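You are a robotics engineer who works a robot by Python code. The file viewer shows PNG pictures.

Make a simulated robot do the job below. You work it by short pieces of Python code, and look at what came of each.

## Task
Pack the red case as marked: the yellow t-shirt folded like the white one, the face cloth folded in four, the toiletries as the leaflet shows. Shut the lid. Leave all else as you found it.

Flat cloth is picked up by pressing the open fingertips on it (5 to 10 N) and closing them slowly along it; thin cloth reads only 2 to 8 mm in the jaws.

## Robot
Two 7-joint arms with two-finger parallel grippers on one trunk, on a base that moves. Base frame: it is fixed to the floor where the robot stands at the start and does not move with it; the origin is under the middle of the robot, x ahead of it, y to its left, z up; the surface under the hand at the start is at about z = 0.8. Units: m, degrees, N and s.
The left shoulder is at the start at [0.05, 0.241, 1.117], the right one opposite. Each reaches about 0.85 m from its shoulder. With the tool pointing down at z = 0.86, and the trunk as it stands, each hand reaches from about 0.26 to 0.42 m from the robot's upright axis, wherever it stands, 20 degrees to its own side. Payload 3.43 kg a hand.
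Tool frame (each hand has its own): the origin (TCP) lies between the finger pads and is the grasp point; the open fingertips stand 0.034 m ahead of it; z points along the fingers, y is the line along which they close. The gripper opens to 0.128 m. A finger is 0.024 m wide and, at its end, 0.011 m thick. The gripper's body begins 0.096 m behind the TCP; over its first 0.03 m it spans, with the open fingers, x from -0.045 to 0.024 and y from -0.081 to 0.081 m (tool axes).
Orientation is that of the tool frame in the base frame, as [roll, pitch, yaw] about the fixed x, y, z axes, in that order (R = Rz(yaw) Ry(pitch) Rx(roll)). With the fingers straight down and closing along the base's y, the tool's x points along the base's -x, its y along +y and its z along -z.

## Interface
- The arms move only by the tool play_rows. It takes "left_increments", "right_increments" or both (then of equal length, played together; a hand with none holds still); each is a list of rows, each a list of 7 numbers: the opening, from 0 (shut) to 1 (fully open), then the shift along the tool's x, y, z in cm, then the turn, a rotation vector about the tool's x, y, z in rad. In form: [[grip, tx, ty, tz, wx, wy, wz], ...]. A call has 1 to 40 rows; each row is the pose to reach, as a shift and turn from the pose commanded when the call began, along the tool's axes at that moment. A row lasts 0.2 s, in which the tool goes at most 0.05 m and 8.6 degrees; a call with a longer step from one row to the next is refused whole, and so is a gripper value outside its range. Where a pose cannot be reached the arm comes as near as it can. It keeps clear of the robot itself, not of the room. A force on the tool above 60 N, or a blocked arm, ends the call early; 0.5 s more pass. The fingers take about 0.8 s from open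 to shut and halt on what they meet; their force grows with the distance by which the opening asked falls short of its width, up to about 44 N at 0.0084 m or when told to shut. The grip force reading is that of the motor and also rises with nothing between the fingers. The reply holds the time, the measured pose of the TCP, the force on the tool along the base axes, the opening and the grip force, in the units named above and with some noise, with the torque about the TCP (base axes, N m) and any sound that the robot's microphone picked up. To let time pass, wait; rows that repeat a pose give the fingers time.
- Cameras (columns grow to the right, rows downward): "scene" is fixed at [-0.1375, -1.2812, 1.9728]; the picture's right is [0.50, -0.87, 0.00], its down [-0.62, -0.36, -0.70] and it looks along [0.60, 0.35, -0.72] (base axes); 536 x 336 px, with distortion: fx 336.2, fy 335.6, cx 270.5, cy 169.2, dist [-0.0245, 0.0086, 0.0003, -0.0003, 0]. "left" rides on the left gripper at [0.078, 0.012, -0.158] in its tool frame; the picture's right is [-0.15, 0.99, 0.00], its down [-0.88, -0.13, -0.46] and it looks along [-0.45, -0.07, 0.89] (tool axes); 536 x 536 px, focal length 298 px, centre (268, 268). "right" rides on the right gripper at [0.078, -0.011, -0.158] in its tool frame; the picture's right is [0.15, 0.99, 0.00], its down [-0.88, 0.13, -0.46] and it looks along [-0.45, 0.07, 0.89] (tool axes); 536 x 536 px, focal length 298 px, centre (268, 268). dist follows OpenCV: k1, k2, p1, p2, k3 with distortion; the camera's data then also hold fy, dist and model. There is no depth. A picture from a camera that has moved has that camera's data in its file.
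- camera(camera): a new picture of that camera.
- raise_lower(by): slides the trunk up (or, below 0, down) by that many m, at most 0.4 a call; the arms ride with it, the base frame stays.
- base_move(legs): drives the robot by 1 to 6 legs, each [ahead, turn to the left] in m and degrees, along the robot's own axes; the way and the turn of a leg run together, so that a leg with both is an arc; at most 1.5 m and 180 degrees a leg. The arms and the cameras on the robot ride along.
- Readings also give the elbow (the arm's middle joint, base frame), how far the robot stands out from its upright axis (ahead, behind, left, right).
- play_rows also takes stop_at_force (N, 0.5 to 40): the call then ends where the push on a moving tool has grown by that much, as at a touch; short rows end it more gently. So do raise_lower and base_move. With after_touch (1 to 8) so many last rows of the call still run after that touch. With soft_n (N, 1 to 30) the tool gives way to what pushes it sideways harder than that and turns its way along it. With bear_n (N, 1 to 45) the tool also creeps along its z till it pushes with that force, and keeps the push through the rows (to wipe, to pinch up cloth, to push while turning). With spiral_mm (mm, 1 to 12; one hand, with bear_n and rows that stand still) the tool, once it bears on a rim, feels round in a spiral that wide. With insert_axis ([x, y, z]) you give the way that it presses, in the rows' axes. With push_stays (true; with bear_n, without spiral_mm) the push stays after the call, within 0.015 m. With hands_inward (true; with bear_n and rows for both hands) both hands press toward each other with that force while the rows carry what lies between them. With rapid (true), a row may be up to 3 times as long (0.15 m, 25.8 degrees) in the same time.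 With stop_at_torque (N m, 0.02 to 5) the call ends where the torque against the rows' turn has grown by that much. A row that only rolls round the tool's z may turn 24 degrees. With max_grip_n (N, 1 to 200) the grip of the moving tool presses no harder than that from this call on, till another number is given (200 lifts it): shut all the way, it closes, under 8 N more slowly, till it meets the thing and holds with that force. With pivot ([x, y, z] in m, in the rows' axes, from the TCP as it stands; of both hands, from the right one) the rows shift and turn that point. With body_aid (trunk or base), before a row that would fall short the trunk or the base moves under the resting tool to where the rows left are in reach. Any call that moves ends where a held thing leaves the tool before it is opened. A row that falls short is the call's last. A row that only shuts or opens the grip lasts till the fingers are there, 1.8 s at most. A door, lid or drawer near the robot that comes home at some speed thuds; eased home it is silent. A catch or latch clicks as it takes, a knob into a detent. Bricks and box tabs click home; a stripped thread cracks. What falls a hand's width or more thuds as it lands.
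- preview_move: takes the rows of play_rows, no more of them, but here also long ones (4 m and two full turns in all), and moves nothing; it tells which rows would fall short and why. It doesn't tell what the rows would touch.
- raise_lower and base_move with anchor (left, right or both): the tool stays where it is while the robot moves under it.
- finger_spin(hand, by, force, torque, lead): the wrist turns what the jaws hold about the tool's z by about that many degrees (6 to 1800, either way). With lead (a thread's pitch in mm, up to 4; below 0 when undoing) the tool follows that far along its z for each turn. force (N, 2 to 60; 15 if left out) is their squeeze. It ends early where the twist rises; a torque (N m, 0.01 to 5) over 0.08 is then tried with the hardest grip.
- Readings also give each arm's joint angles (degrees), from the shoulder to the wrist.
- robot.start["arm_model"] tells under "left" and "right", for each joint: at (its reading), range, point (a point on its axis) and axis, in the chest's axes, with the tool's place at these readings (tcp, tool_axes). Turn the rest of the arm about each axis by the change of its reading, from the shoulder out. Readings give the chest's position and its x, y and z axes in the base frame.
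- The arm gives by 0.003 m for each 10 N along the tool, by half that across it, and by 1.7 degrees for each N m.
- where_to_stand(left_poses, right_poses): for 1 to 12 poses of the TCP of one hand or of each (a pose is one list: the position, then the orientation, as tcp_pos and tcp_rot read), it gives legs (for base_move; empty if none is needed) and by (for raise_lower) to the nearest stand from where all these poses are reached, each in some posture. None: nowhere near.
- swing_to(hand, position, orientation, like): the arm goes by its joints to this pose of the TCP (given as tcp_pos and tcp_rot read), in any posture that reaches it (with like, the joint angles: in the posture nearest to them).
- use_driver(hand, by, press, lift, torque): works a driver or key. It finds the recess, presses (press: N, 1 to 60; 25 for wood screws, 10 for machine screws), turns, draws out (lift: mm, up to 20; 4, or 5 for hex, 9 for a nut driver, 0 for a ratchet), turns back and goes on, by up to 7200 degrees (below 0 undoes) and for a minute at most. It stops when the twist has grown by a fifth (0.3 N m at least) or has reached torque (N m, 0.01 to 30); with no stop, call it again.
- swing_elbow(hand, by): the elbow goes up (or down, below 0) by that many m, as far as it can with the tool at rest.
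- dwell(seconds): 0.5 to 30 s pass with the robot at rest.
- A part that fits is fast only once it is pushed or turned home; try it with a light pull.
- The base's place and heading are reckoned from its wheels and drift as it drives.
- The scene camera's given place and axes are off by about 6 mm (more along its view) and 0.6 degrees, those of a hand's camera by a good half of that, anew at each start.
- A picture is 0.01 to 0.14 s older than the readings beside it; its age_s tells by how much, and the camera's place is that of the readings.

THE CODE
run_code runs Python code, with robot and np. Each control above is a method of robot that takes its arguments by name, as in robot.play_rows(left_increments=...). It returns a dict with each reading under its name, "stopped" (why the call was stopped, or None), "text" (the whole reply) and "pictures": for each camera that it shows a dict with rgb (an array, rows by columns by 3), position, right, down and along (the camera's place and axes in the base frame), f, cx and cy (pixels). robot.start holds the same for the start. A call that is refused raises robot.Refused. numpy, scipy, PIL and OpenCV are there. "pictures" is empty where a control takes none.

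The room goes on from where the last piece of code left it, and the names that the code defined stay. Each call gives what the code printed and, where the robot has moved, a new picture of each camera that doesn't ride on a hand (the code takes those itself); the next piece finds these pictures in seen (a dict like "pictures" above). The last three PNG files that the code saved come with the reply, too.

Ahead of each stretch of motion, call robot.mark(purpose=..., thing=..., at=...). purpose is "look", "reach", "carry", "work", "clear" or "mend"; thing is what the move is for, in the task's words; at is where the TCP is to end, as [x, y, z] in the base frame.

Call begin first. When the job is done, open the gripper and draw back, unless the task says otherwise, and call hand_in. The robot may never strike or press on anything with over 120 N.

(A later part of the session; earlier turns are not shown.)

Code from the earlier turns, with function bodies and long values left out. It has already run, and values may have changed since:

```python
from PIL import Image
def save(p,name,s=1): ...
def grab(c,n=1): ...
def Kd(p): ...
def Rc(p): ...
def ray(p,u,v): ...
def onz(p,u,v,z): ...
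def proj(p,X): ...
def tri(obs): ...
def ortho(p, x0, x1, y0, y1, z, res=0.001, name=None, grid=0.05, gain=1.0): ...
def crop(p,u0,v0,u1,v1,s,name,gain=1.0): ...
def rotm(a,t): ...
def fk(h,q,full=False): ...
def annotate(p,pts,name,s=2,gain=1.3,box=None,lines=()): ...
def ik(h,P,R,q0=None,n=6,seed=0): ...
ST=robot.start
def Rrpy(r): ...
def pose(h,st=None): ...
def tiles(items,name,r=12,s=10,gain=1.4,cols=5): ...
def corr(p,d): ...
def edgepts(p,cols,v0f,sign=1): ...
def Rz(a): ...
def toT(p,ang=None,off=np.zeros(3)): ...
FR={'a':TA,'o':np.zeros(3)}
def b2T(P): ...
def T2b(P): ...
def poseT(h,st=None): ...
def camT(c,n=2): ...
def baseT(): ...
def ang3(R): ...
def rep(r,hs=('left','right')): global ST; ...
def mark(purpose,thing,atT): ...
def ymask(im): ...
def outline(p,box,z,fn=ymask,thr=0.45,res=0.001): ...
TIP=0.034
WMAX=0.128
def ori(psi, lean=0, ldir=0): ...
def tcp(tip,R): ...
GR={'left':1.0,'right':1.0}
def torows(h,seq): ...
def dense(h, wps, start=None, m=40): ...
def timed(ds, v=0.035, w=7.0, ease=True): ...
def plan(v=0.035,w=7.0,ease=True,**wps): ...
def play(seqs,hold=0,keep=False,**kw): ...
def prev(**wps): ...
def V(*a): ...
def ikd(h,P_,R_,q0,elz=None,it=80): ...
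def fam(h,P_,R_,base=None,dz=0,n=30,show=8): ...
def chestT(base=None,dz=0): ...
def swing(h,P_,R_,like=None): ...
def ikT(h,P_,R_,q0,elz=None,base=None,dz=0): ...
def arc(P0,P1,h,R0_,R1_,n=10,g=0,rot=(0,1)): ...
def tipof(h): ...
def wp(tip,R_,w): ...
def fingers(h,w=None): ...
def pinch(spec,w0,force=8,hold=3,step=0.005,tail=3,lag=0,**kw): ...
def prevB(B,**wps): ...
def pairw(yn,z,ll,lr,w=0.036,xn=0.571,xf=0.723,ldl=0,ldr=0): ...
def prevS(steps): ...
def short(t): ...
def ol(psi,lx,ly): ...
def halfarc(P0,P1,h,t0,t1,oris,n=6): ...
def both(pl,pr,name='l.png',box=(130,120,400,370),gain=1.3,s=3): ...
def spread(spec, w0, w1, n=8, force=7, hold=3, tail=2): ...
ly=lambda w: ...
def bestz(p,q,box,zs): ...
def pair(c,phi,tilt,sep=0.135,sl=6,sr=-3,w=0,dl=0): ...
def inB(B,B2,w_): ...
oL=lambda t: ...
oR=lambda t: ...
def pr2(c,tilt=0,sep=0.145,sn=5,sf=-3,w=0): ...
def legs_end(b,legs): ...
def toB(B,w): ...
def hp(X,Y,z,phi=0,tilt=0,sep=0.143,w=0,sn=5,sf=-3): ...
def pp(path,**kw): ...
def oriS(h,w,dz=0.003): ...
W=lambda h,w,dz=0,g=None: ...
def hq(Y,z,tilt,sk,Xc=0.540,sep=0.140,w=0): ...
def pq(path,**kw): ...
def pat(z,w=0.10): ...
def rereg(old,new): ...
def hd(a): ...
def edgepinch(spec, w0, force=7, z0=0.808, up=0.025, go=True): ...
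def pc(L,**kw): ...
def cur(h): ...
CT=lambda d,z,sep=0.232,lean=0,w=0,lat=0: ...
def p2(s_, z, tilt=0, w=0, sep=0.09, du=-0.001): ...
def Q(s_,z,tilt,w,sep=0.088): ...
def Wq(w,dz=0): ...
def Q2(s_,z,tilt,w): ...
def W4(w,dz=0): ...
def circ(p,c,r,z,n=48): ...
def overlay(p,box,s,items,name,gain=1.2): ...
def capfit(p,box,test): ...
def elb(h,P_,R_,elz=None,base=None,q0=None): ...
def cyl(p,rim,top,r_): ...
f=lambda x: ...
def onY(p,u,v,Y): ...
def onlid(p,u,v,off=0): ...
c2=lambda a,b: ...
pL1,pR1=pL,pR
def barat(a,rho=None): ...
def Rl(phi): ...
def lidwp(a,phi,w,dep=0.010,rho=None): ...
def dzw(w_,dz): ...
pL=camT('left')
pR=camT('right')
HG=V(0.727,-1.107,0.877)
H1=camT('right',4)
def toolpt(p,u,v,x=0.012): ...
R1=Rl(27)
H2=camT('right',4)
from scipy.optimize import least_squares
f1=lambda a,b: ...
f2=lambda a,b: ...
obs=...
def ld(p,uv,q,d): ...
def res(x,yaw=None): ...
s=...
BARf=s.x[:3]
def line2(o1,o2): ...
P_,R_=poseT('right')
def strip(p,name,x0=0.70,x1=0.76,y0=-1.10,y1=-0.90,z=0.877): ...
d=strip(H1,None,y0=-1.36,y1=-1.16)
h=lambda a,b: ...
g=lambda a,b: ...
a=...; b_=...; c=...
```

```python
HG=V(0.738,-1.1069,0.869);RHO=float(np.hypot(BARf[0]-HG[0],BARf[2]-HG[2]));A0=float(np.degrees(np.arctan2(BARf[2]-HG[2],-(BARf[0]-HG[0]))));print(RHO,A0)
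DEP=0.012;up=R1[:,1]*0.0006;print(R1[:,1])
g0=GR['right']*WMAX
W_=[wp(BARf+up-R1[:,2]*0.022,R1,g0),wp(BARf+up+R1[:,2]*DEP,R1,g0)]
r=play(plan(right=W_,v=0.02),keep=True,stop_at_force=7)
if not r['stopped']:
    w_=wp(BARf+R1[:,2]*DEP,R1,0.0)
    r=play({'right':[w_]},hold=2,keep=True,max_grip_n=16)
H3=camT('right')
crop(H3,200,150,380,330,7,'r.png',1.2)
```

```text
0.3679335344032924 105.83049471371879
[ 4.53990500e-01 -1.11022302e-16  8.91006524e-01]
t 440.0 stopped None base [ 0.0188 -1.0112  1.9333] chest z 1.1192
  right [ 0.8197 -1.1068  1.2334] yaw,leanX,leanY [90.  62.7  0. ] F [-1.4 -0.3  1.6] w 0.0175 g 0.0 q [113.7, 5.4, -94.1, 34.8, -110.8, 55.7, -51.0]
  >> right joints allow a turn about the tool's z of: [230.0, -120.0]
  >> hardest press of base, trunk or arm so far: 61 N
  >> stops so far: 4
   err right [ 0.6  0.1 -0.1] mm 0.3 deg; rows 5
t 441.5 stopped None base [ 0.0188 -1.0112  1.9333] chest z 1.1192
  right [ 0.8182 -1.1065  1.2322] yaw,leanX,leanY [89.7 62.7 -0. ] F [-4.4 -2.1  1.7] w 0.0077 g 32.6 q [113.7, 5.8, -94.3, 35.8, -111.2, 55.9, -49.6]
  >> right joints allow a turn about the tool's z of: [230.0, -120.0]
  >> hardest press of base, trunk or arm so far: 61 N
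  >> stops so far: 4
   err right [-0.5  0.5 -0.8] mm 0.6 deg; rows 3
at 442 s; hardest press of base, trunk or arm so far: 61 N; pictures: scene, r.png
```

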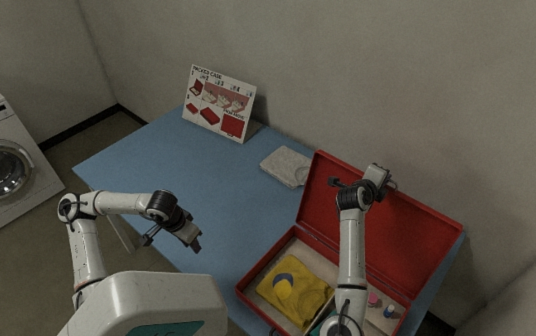

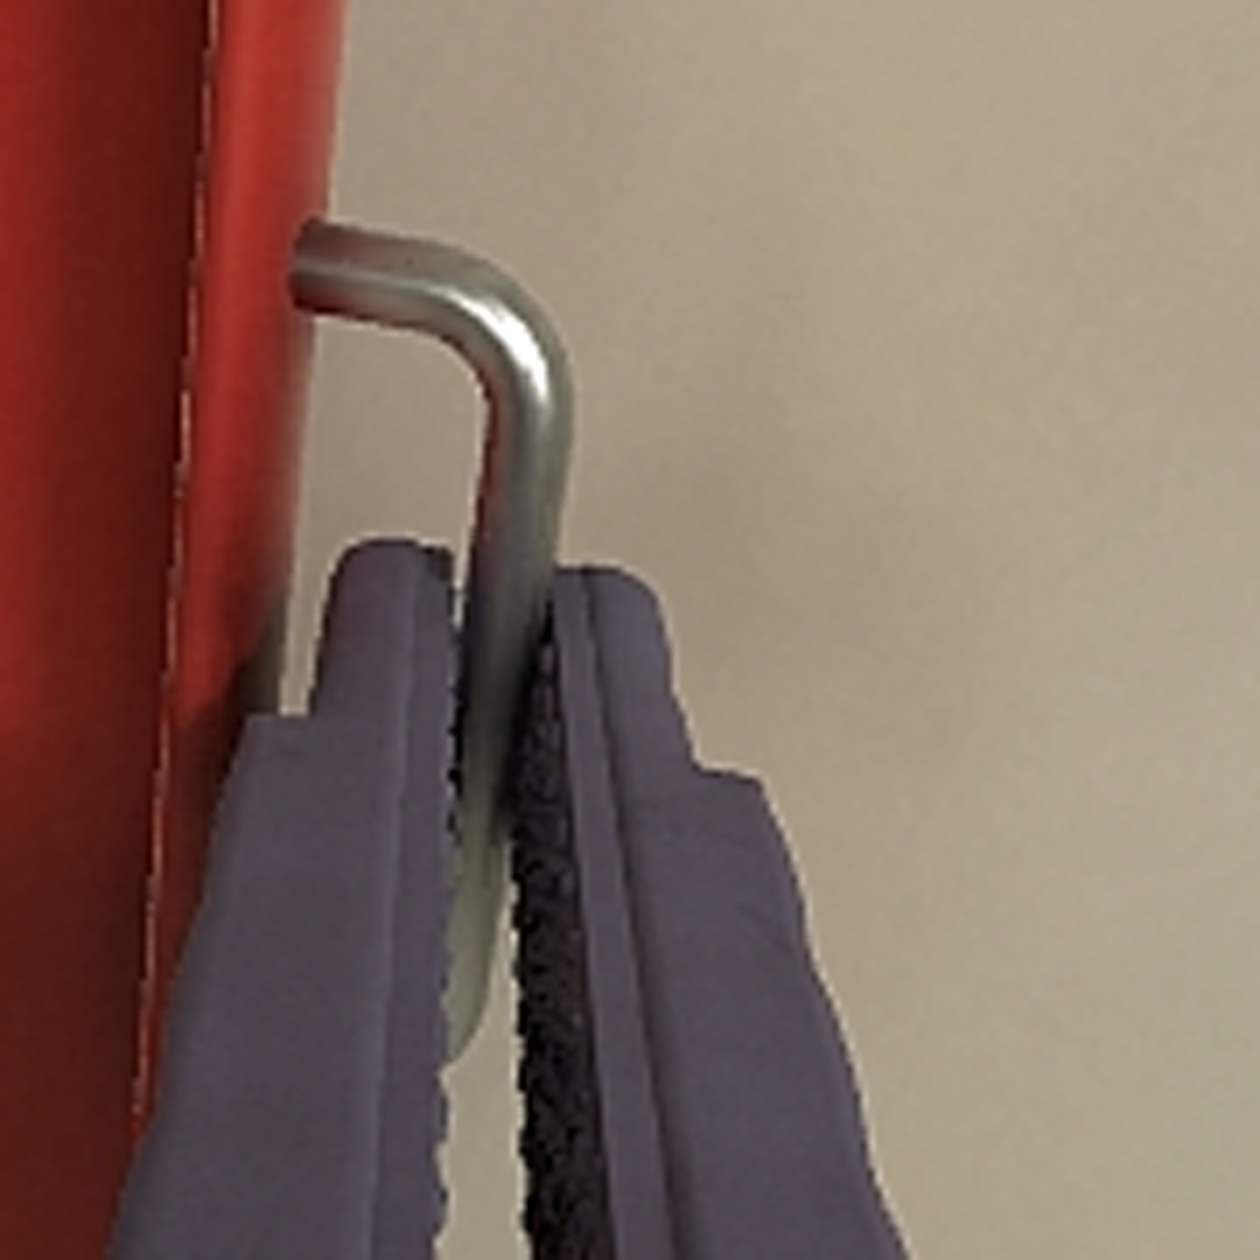

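```python
AE=1.3
def phiof(a): return 27+(70-27)*(A0-a)/(A0-AE)
def arc(a0,a1,step=4.0,e0=True,e1=True):
    n=int(np.ceil(abs(a1-a0)/step+0.7*e0+0.7*e1));sp=np.ones(n)
    if e0: sp[0]=0.35;sp[1]=0.8
    if e1: sp[-1]=0.35;sp[-2]=0.8
    As=a0+(a1-a0)*np.cumsum(sp)/sp.sum()
    return [lidwp(a,phiof(a),0.0,DEP) for a in As]
mark('work','lid',lidwp(AE,70,0,DEP)[0])
print(short(prev(right=arc(A0,AE))))
r=play({'right':arc(A0,66,3.5)},keep=True)
def radial(a):
    F=Rz(-FR['a'])@ST['right_wrist_force'];er=V(-np.cos(np.radians(a)),0,np.sin(np.radians(a)));et=V(np.sin(np.radians(a)),0,np.cos(np.radians(a)))
    return round(F@er,1),round(F@et,1)
print('radial, tangential(opening)',radial(66),b2T(ST['right_elbow']))
H4=camT('right')
crop(H4,150,100,400,350,4,'r.png',1.2)
```

```text
every row is in reach
t 444.5 stopped None base [ 0.0188 -1.0112  1.9333] chest z 1.1184
  right [ 0.57   -1.107   1.2221] yaw,leanX,leanY [90.1 47.3  0.2] F [-2.7 -0.4  2.1] w 0.0077 g 32.2 q [129.6, 30.1, -90.8, 96.0, -97.6, 87.5, -22.2]
  >> right joints allow a turn about the tool's z of: [200.0, -150.0]
  >> hardest press of base, trunk or arm so far: 61 N
  >> stops so far: 4
   err right [-2.3 -0.1  1.9] mm 0.7 deg; rows 13
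radial, tangential(opening) (np.float64(3.0), np.float64(-1.6)) [ 0.2969032  -1.37718815  1.295     ]
at 444 s; hardest press of base, trunk or arm so far: 61 N; pictures: scene, r.png
```

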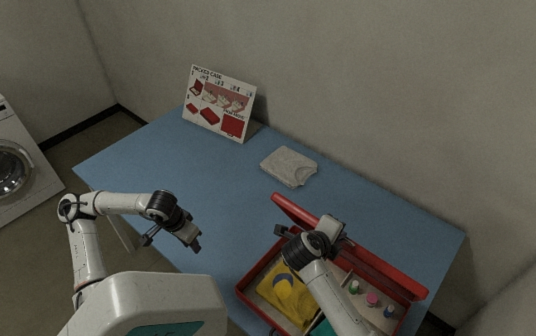

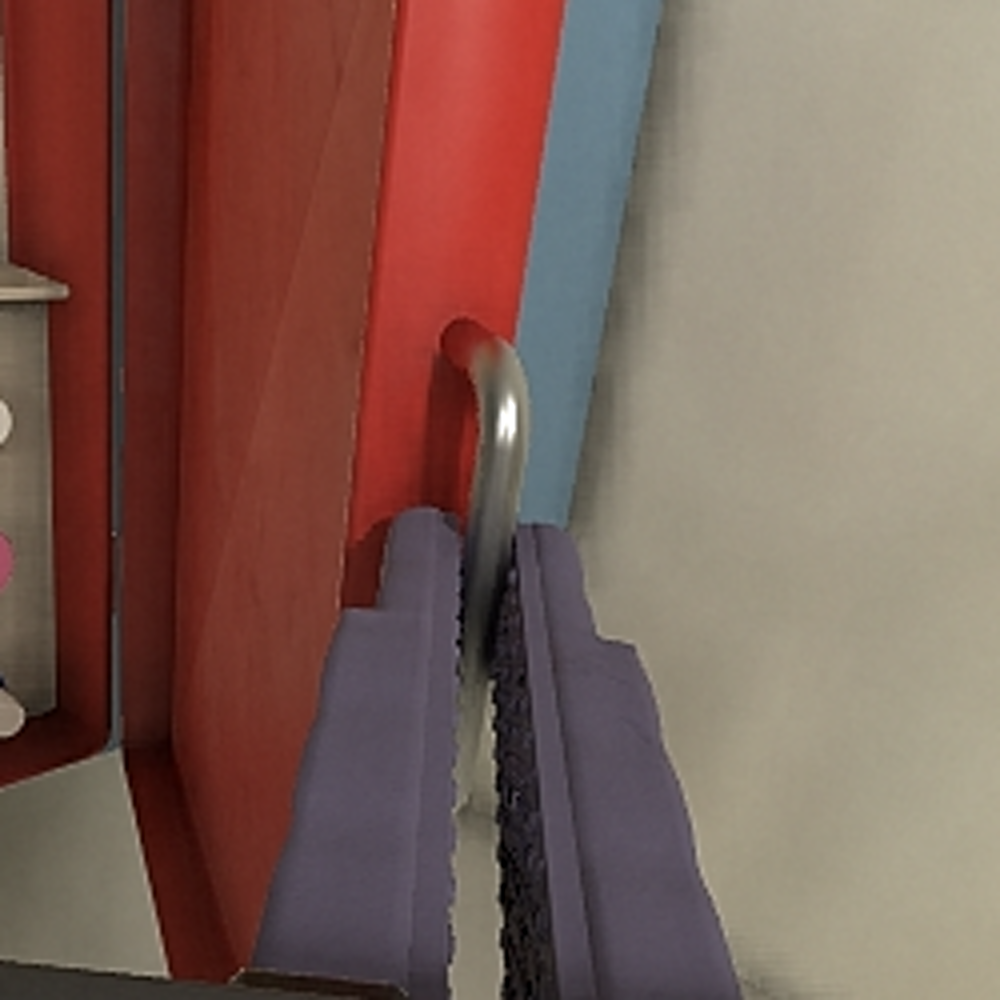

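```python
RHO0=RHO;RHO=RHO0+0.0015
r=play({'right':arc(66,5.5,3.5)},keep=True)
print('radial, tangential(opening)',radial(5.5),b2T(ST['right_elbow']))
H5=camT('right');pL=camT('left')
crop(H5,100,50,450,400,3,'r.png',1.2);crop(pL,0,100,300,450,3,'l.png',1.3)
```

```text
t 448.7 stopped None base [ 0.0188 -1.0112  1.9333] chest z 1.1181
  right [ 0.3631 -1.1069  0.9264] yaw,leanX,leanY [90.5 22.3 -0.4] F [ 3.9 -2.5  3.3] w 0.0077 g 32.2 q [112.2, 33.1, -103.1, 140.4, -99.9, 82.9, 19.4]
  >> right joints allow a turn about the tool's z of: [150.0, -190.0]
  >> hardest press of base, trunk or arm so far: 61 N
  >> stops so far: 4
   err right [ 1.  -0.   1.6] mm 1.0 deg; rows 19
radial, tangential(opening) (np.float64(-3.6), np.float64(3.7)) [ 0.33474146 -1.39090916  1.216     ]
at 449 s; hardest press of base, trunk or arm so far: 61 N; pictures: scene, r.png, l.png
```

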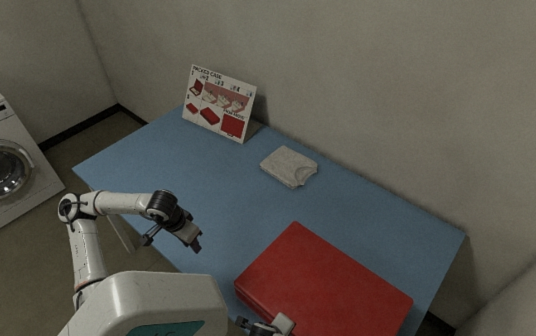

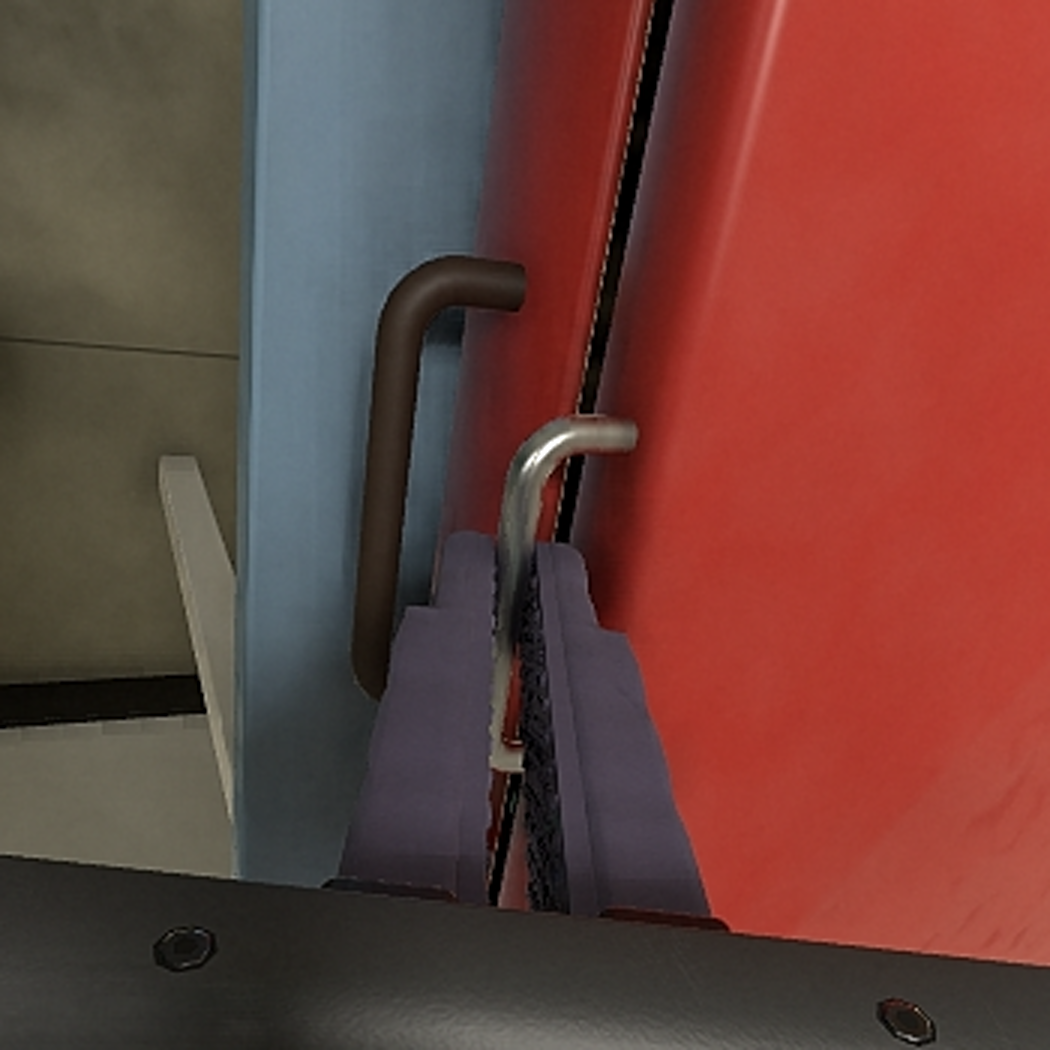

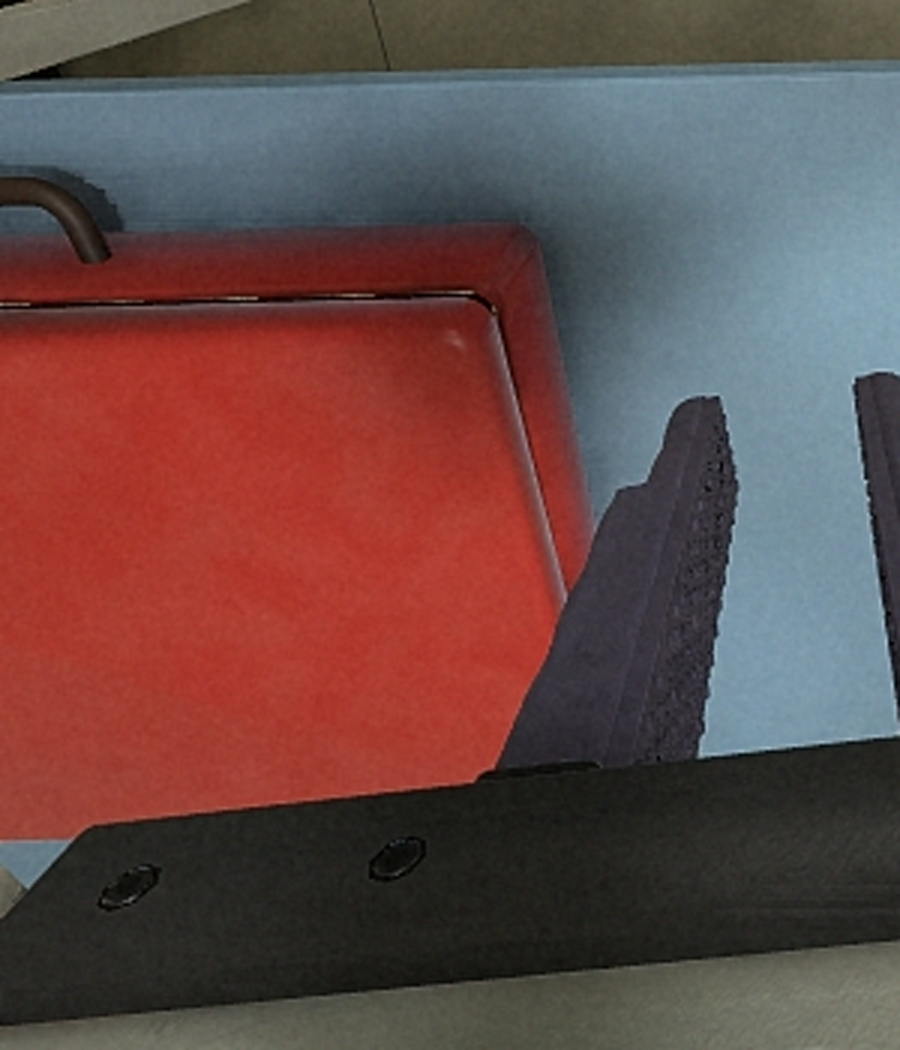

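```python
RHO=RHO0+0.0005
As=np.linspace(5.5,0.0,11)[1:]
r=play({'right':[lidwp(a,phiof(a),0.0,DEP) for a in As]},keep=True,stop_at_force=10)
P_,R_=poseT('right');bar=P_+R_[:,2]*(TIP-DEP);print('bar',bar,np.degrees(np.arctan2(bar[2]-HG[2],HG[0]-bar[0])))
H6=camT('right',3);pL=camT('left',3)
crop(H6,100,50,450,400,3,'r.png',1.2);crop(pL,0,100,300,450,3,'l.png',1.3)
```

```text
t 450.1 stopped stopped in row 5 (right hand): the force on the tool changed by as much as was asked; the commanded pose now lies on the row's line, as far along as the tool got base [ 0.0188 -1.0112  1.9333] chest z 1.1179
  right [ 0.3623 -1.1069  0.9125] yaw,leanX,leanY [90.7 21.1 -0.2] F [-0.2 -1.3 -4.5] w 0.0077 g 32.0 q [110.2, 33.2, -104.5, 140.1, -101.8, 82.0, 19.2]
  >> right joints allow a turn about the tool's z of: [160.0, -190.0]
  >> heard: click
  >> hardest press of base, trunk or arm so far: 61 N
  >> stops so far: 4
  >> stopped in row 5 (right hand): the force on the tool changed by as much as was asked; the commanded pose now lies on the row's line, as far along as the tool got
   err right [ 0.1 -0.  22.8] mm 1.9 deg; rows 10
bar [ 0.37024322 -1.10699996  0.8919758 ] 3.5749384512884785
at 450 s; hardest press of base, trunk or arm so far: 61 N; pictures: scene, r.png, l.png
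```

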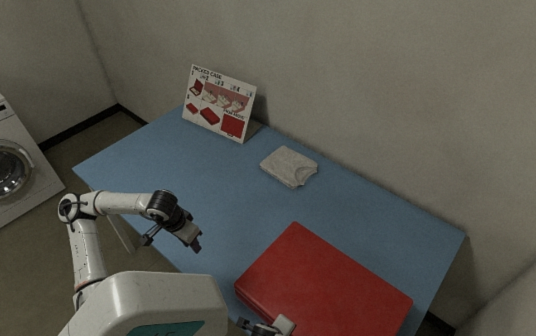

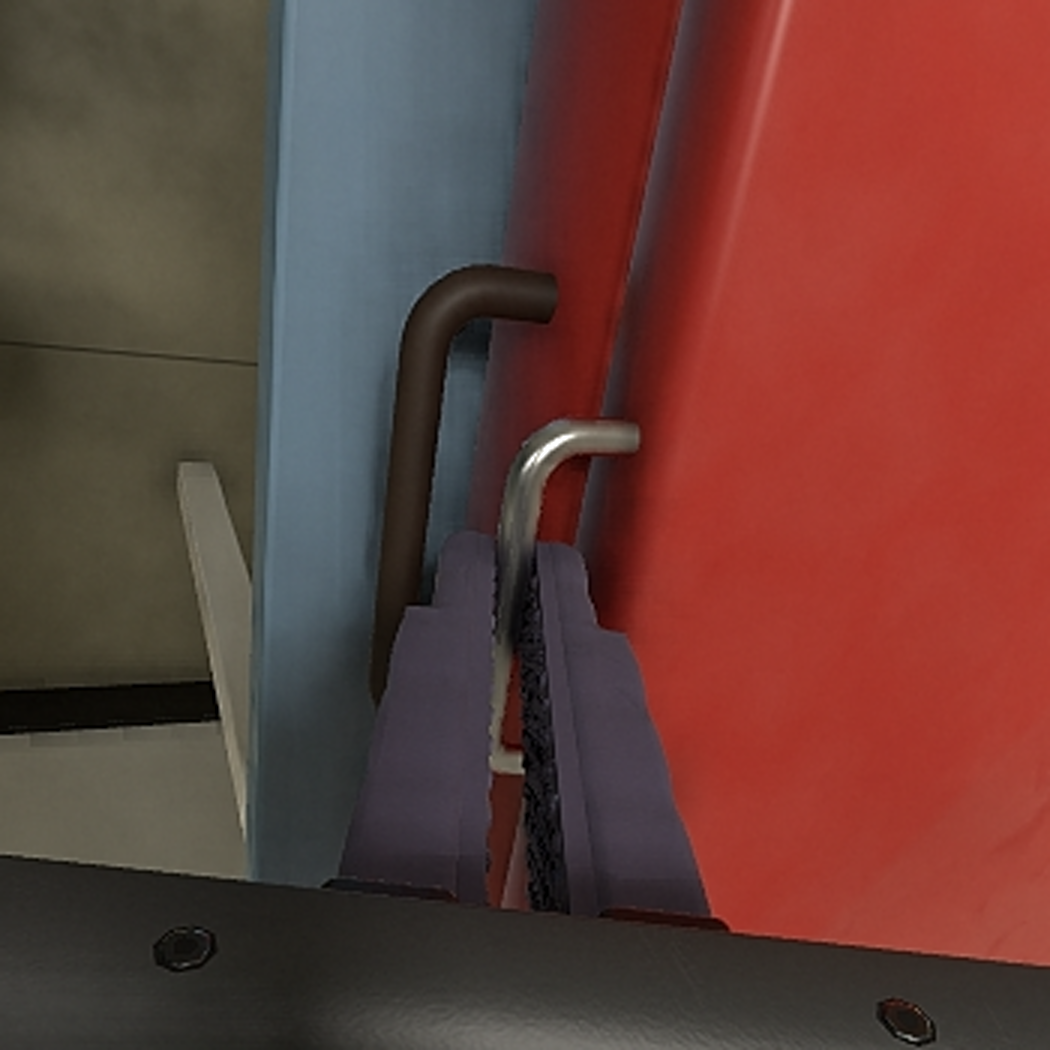

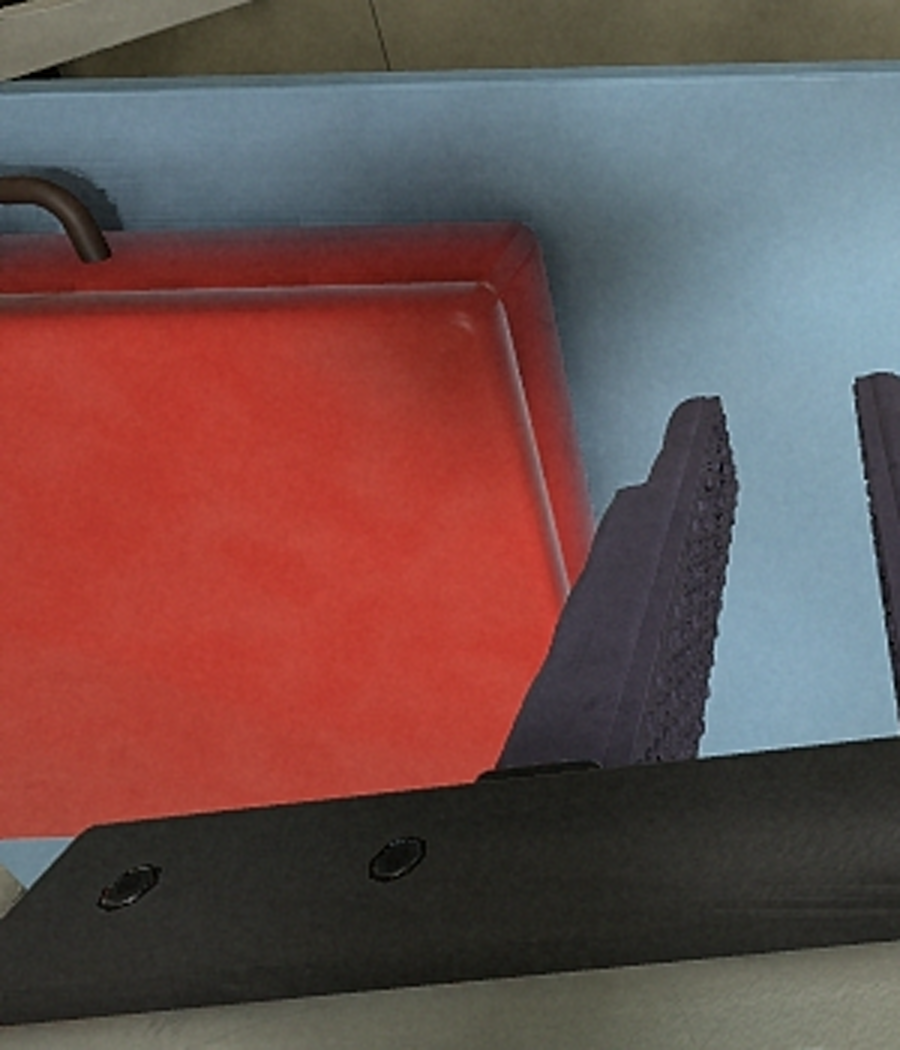

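```python
P_,R_=poseT('right')
r=play({'right':[(P_-V(0,0,0.0015*k),R_,0.0) for k in range(1,10)]},keep=True,stop_at_force=12)
H7=camT('right',3);pL7=camT('left',3)
crop(H7,100,50,450,400,3,'r.png',1.2);crop(pL7,0,100,300,450,3,'l.png',1.3)
```

```text
t 451.8 stopped stopped in row 6 (right hand): the force on the tool changed by as much as was asked; the commanded pose now lies on the row's line, as far along as the tool got base [ 0.0188 -1.0112  1.9333] chest z 1.1179
  right [ 0.3623 -1.1069  0.9122] yaw,leanX,leanY [90.6 20.8 -0.1] F [-0.8 -1.8  1.3] w 0.0077 g 32.1 q [109.9, 33.3, -104.3, 140.0, -101.6, 82.0, 18.9]
  >> right joints allow a turn about the tool's z of: [160.0, -190.0]
  >> hardest press of base, trunk or arm so far: 61 N
  >> stops so far: 4
  >> stopped in row 6 (right hand): the force on the tool changed by as much as was asked; the commanded pose now lies on the row's line, as far along as the tool got
   err right [ 0.   0.  13.2] mm 0.3 deg; rows 9
at 452 s; hardest press of base, trunk or arm so far: 61 N; pictures: scene, r.png, l.png
```

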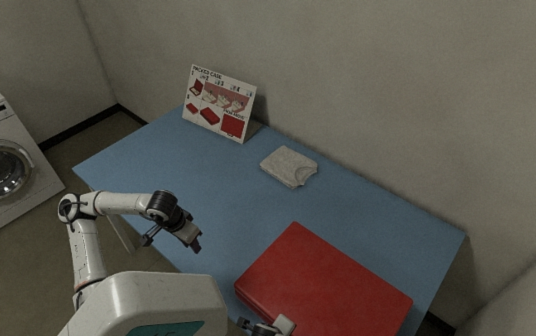

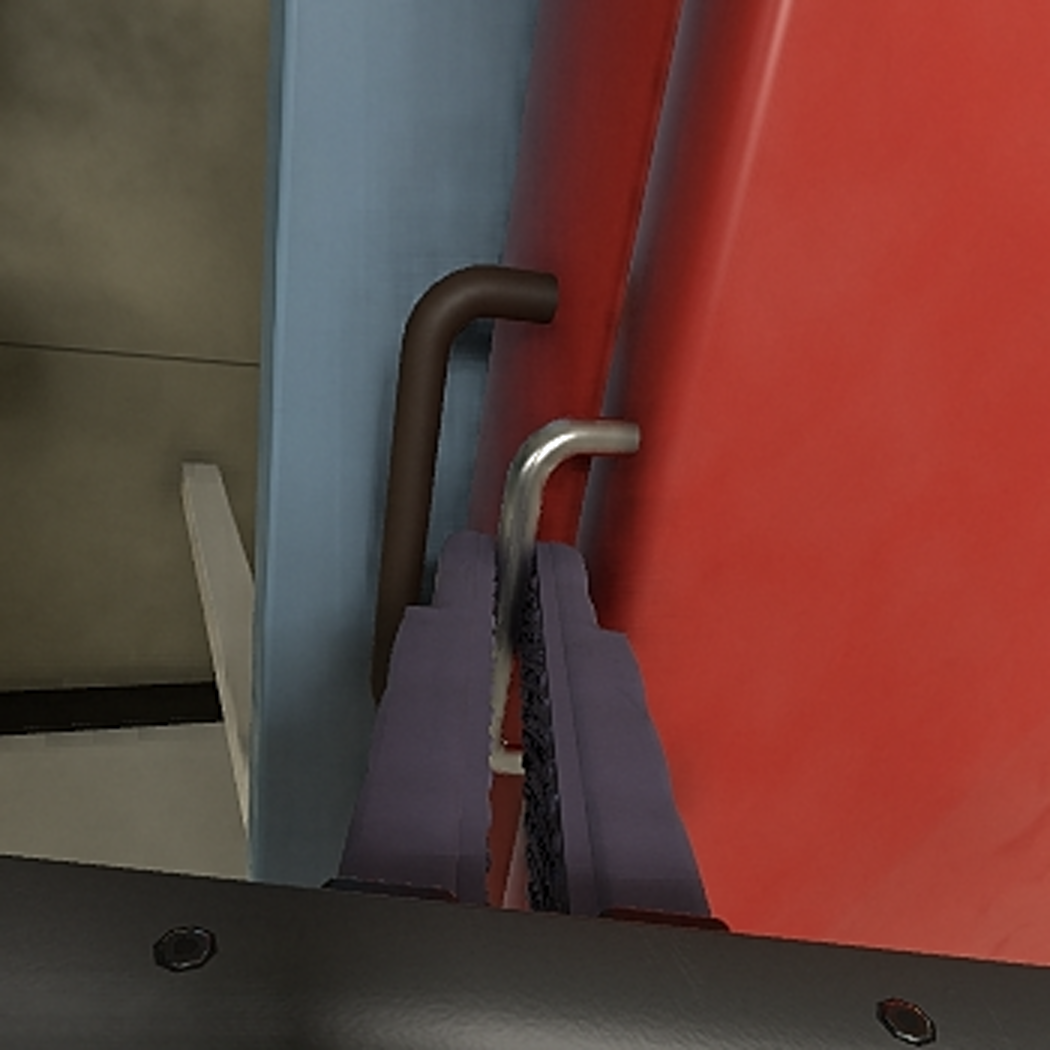

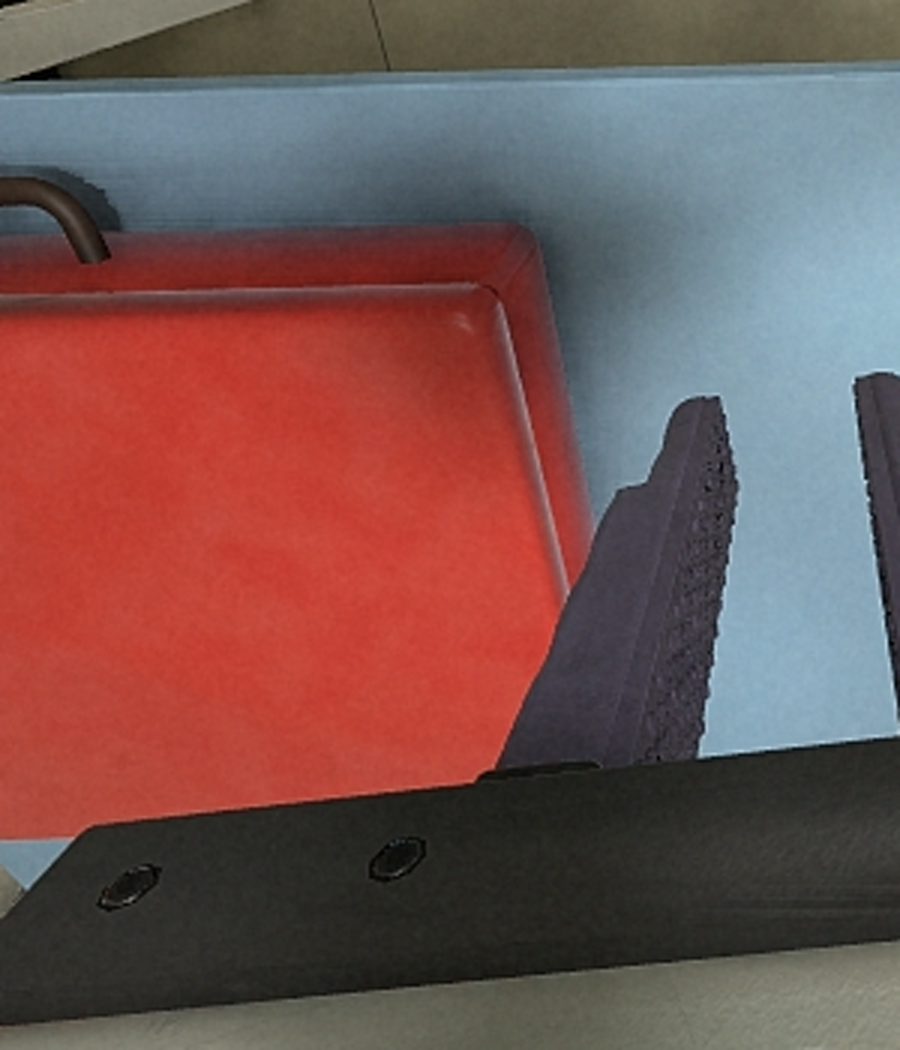

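```python
P_,R_=poseT('right');t0=tipof('right');print(t0)
W_=[wp(t0-R_[:,2]*0.03,R_,0.015),wp(V(0.362,-1.125,0.97),Rl(76),0.04),wp(V(0.37,-1.19,1.07),Rl(82),0.08)]
print(short(prev(right=W_)))
q=None
for w_ in W_:
    e=elb('right',w_[0],w_[1],q0=q);q=e[1];print(e)
```

```text
[ 0.374397   -1.10701066  0.8804167 ]
every row is in reach
(array([ 0.331, -1.394,  1.222]), array([ 114.,   34., -100.,  141.,  -95.,   84.,   19.]), np.float64(0.0))
(array([ 0.301, -1.425,  1.241]), array([120.,  41., -93., 134., -76.,  88.,   5.]), np.float64(0.0))
(array([ 0.254, -1.467,  1.249]), array([128.,  50., -87., 120., -60., 103., -15.]), np.float64(0.0))
at 452 s; hardest press of base, trunk or arm so far: 61 N; pictures: scene
```

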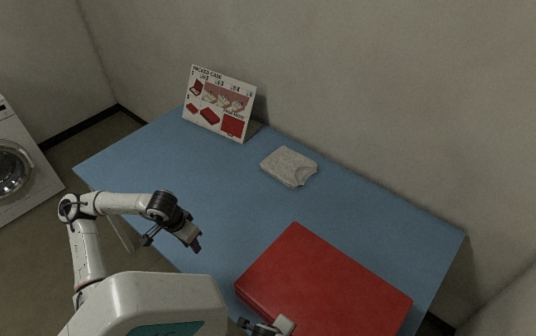

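```python
W_[-1]=wp(V(0.355,-1.15,1.06),Rl(82),0.08)
print(short(prev(right=W_)))
mark('clear','lid',W_[-1][0])
op=[(P_,R_,0.015/WMAX)]*3
d=dense('right',W_,start=op[-1]);seq=timed({'right':d},0.025,7.0,True)['right']
r=play({'right':op+seq},keep=True)
print(b2T(ST['right_elbow']))
H8=camT('right',3);pL8=camT('left',3);pS8=camT('scene',4)
Image.fromarray(np.hstack([pL8['rgb'],H8['rgb']]).astype(np.uint8)).resize((1608,804),Image.BICUBIC).save('h.png')
Image.fromarray(np.hstack([np.array(robot.start['pictures']['scene']['rgb']),pS8['rgb']]).astype(np.uint8)).resize((1608,504),Image.BICUBIC).save('s.png')
crop(pS8,220,200,430,336,7,'t.png',1.4)
```

```text
every row is in reach
t 455.1 stopped None base [ 0.0188 -1.0112  1.9333] chest z 1.1189
  right [ 0.3498 -1.1509  1.0937] yaw,leanX,leanY [89.6  8.   0.4] F [ 1.1 -0.4 -1.3] w 0.0794 g 0.0 q [125.5, 44.2, -84.3, 121.8, -59.7, 99.8, -6.0]
  >> right joints allow a turn about the tool's z of: [200.0, -170.0]
  >> hardest press of base, trunk or arm so far: 61 N
  >> stops so far: 4
   err right [-0.5 -0.9  0. ] mm 0.6 deg; rows 13
[ 0.27625249 -1.44200751  1.258     ]
at 455 s; hardest press of base, trunk or arm so far: 61 N; pictures: scene, h.png, s.png, t.png
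```

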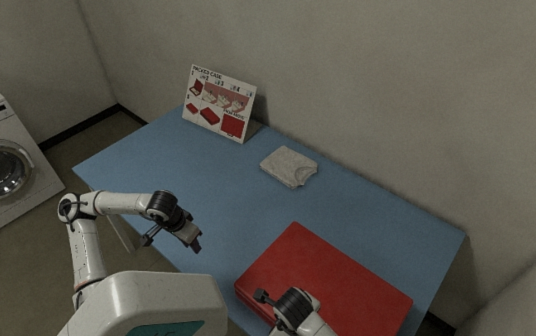

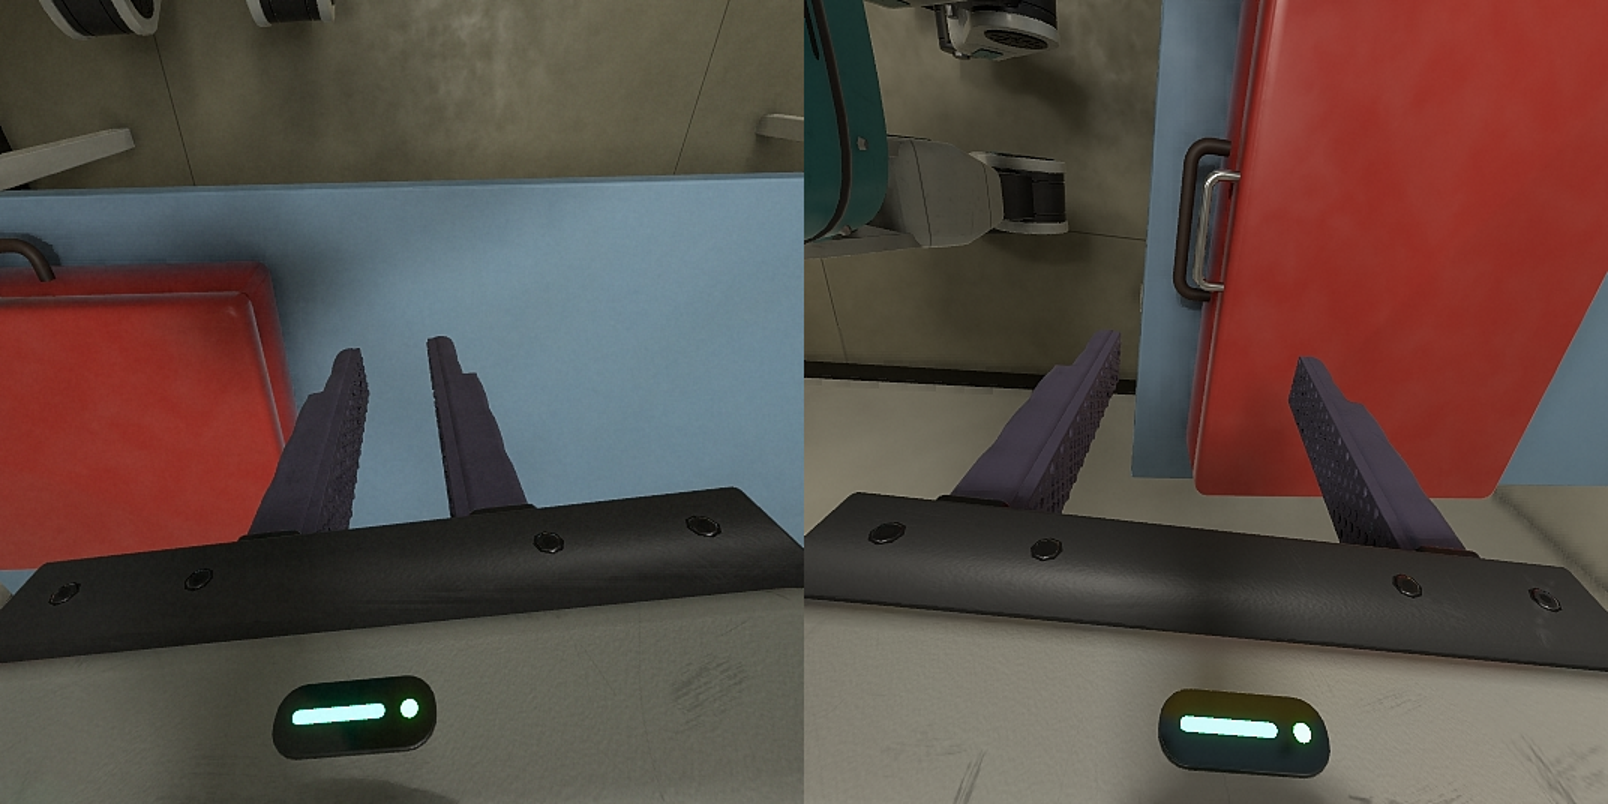

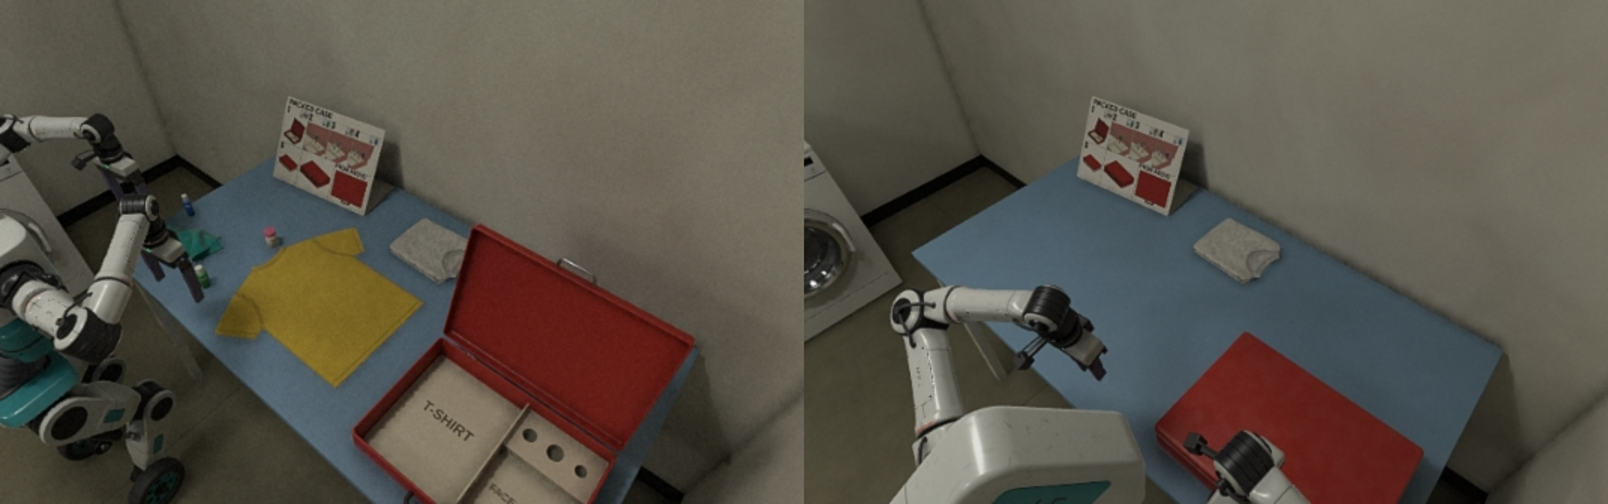

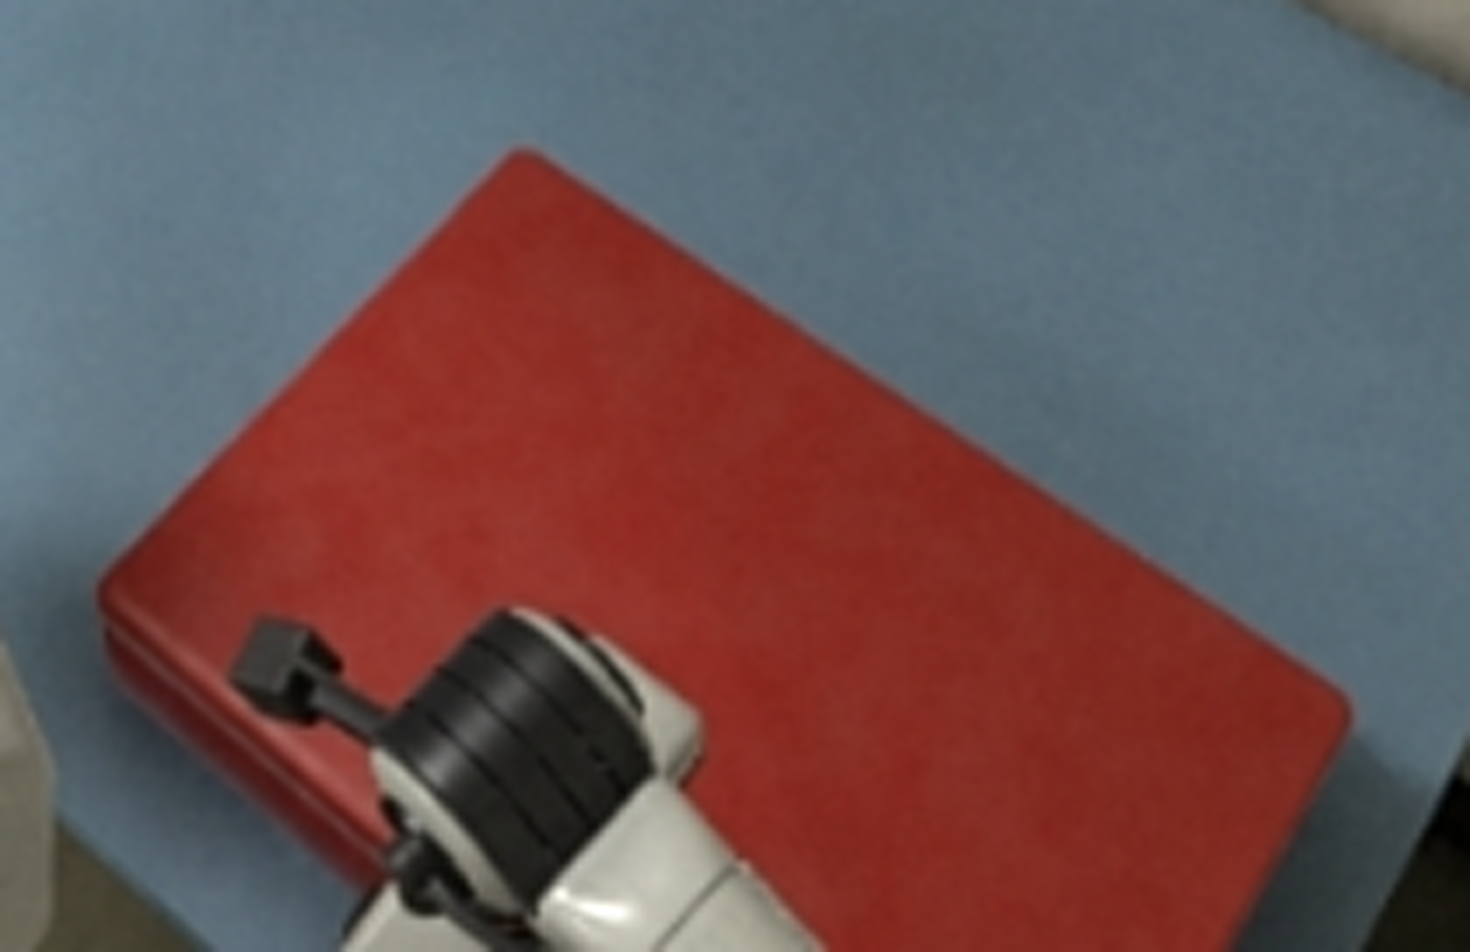

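Request:
hand_in()

```text
Handed in.
```

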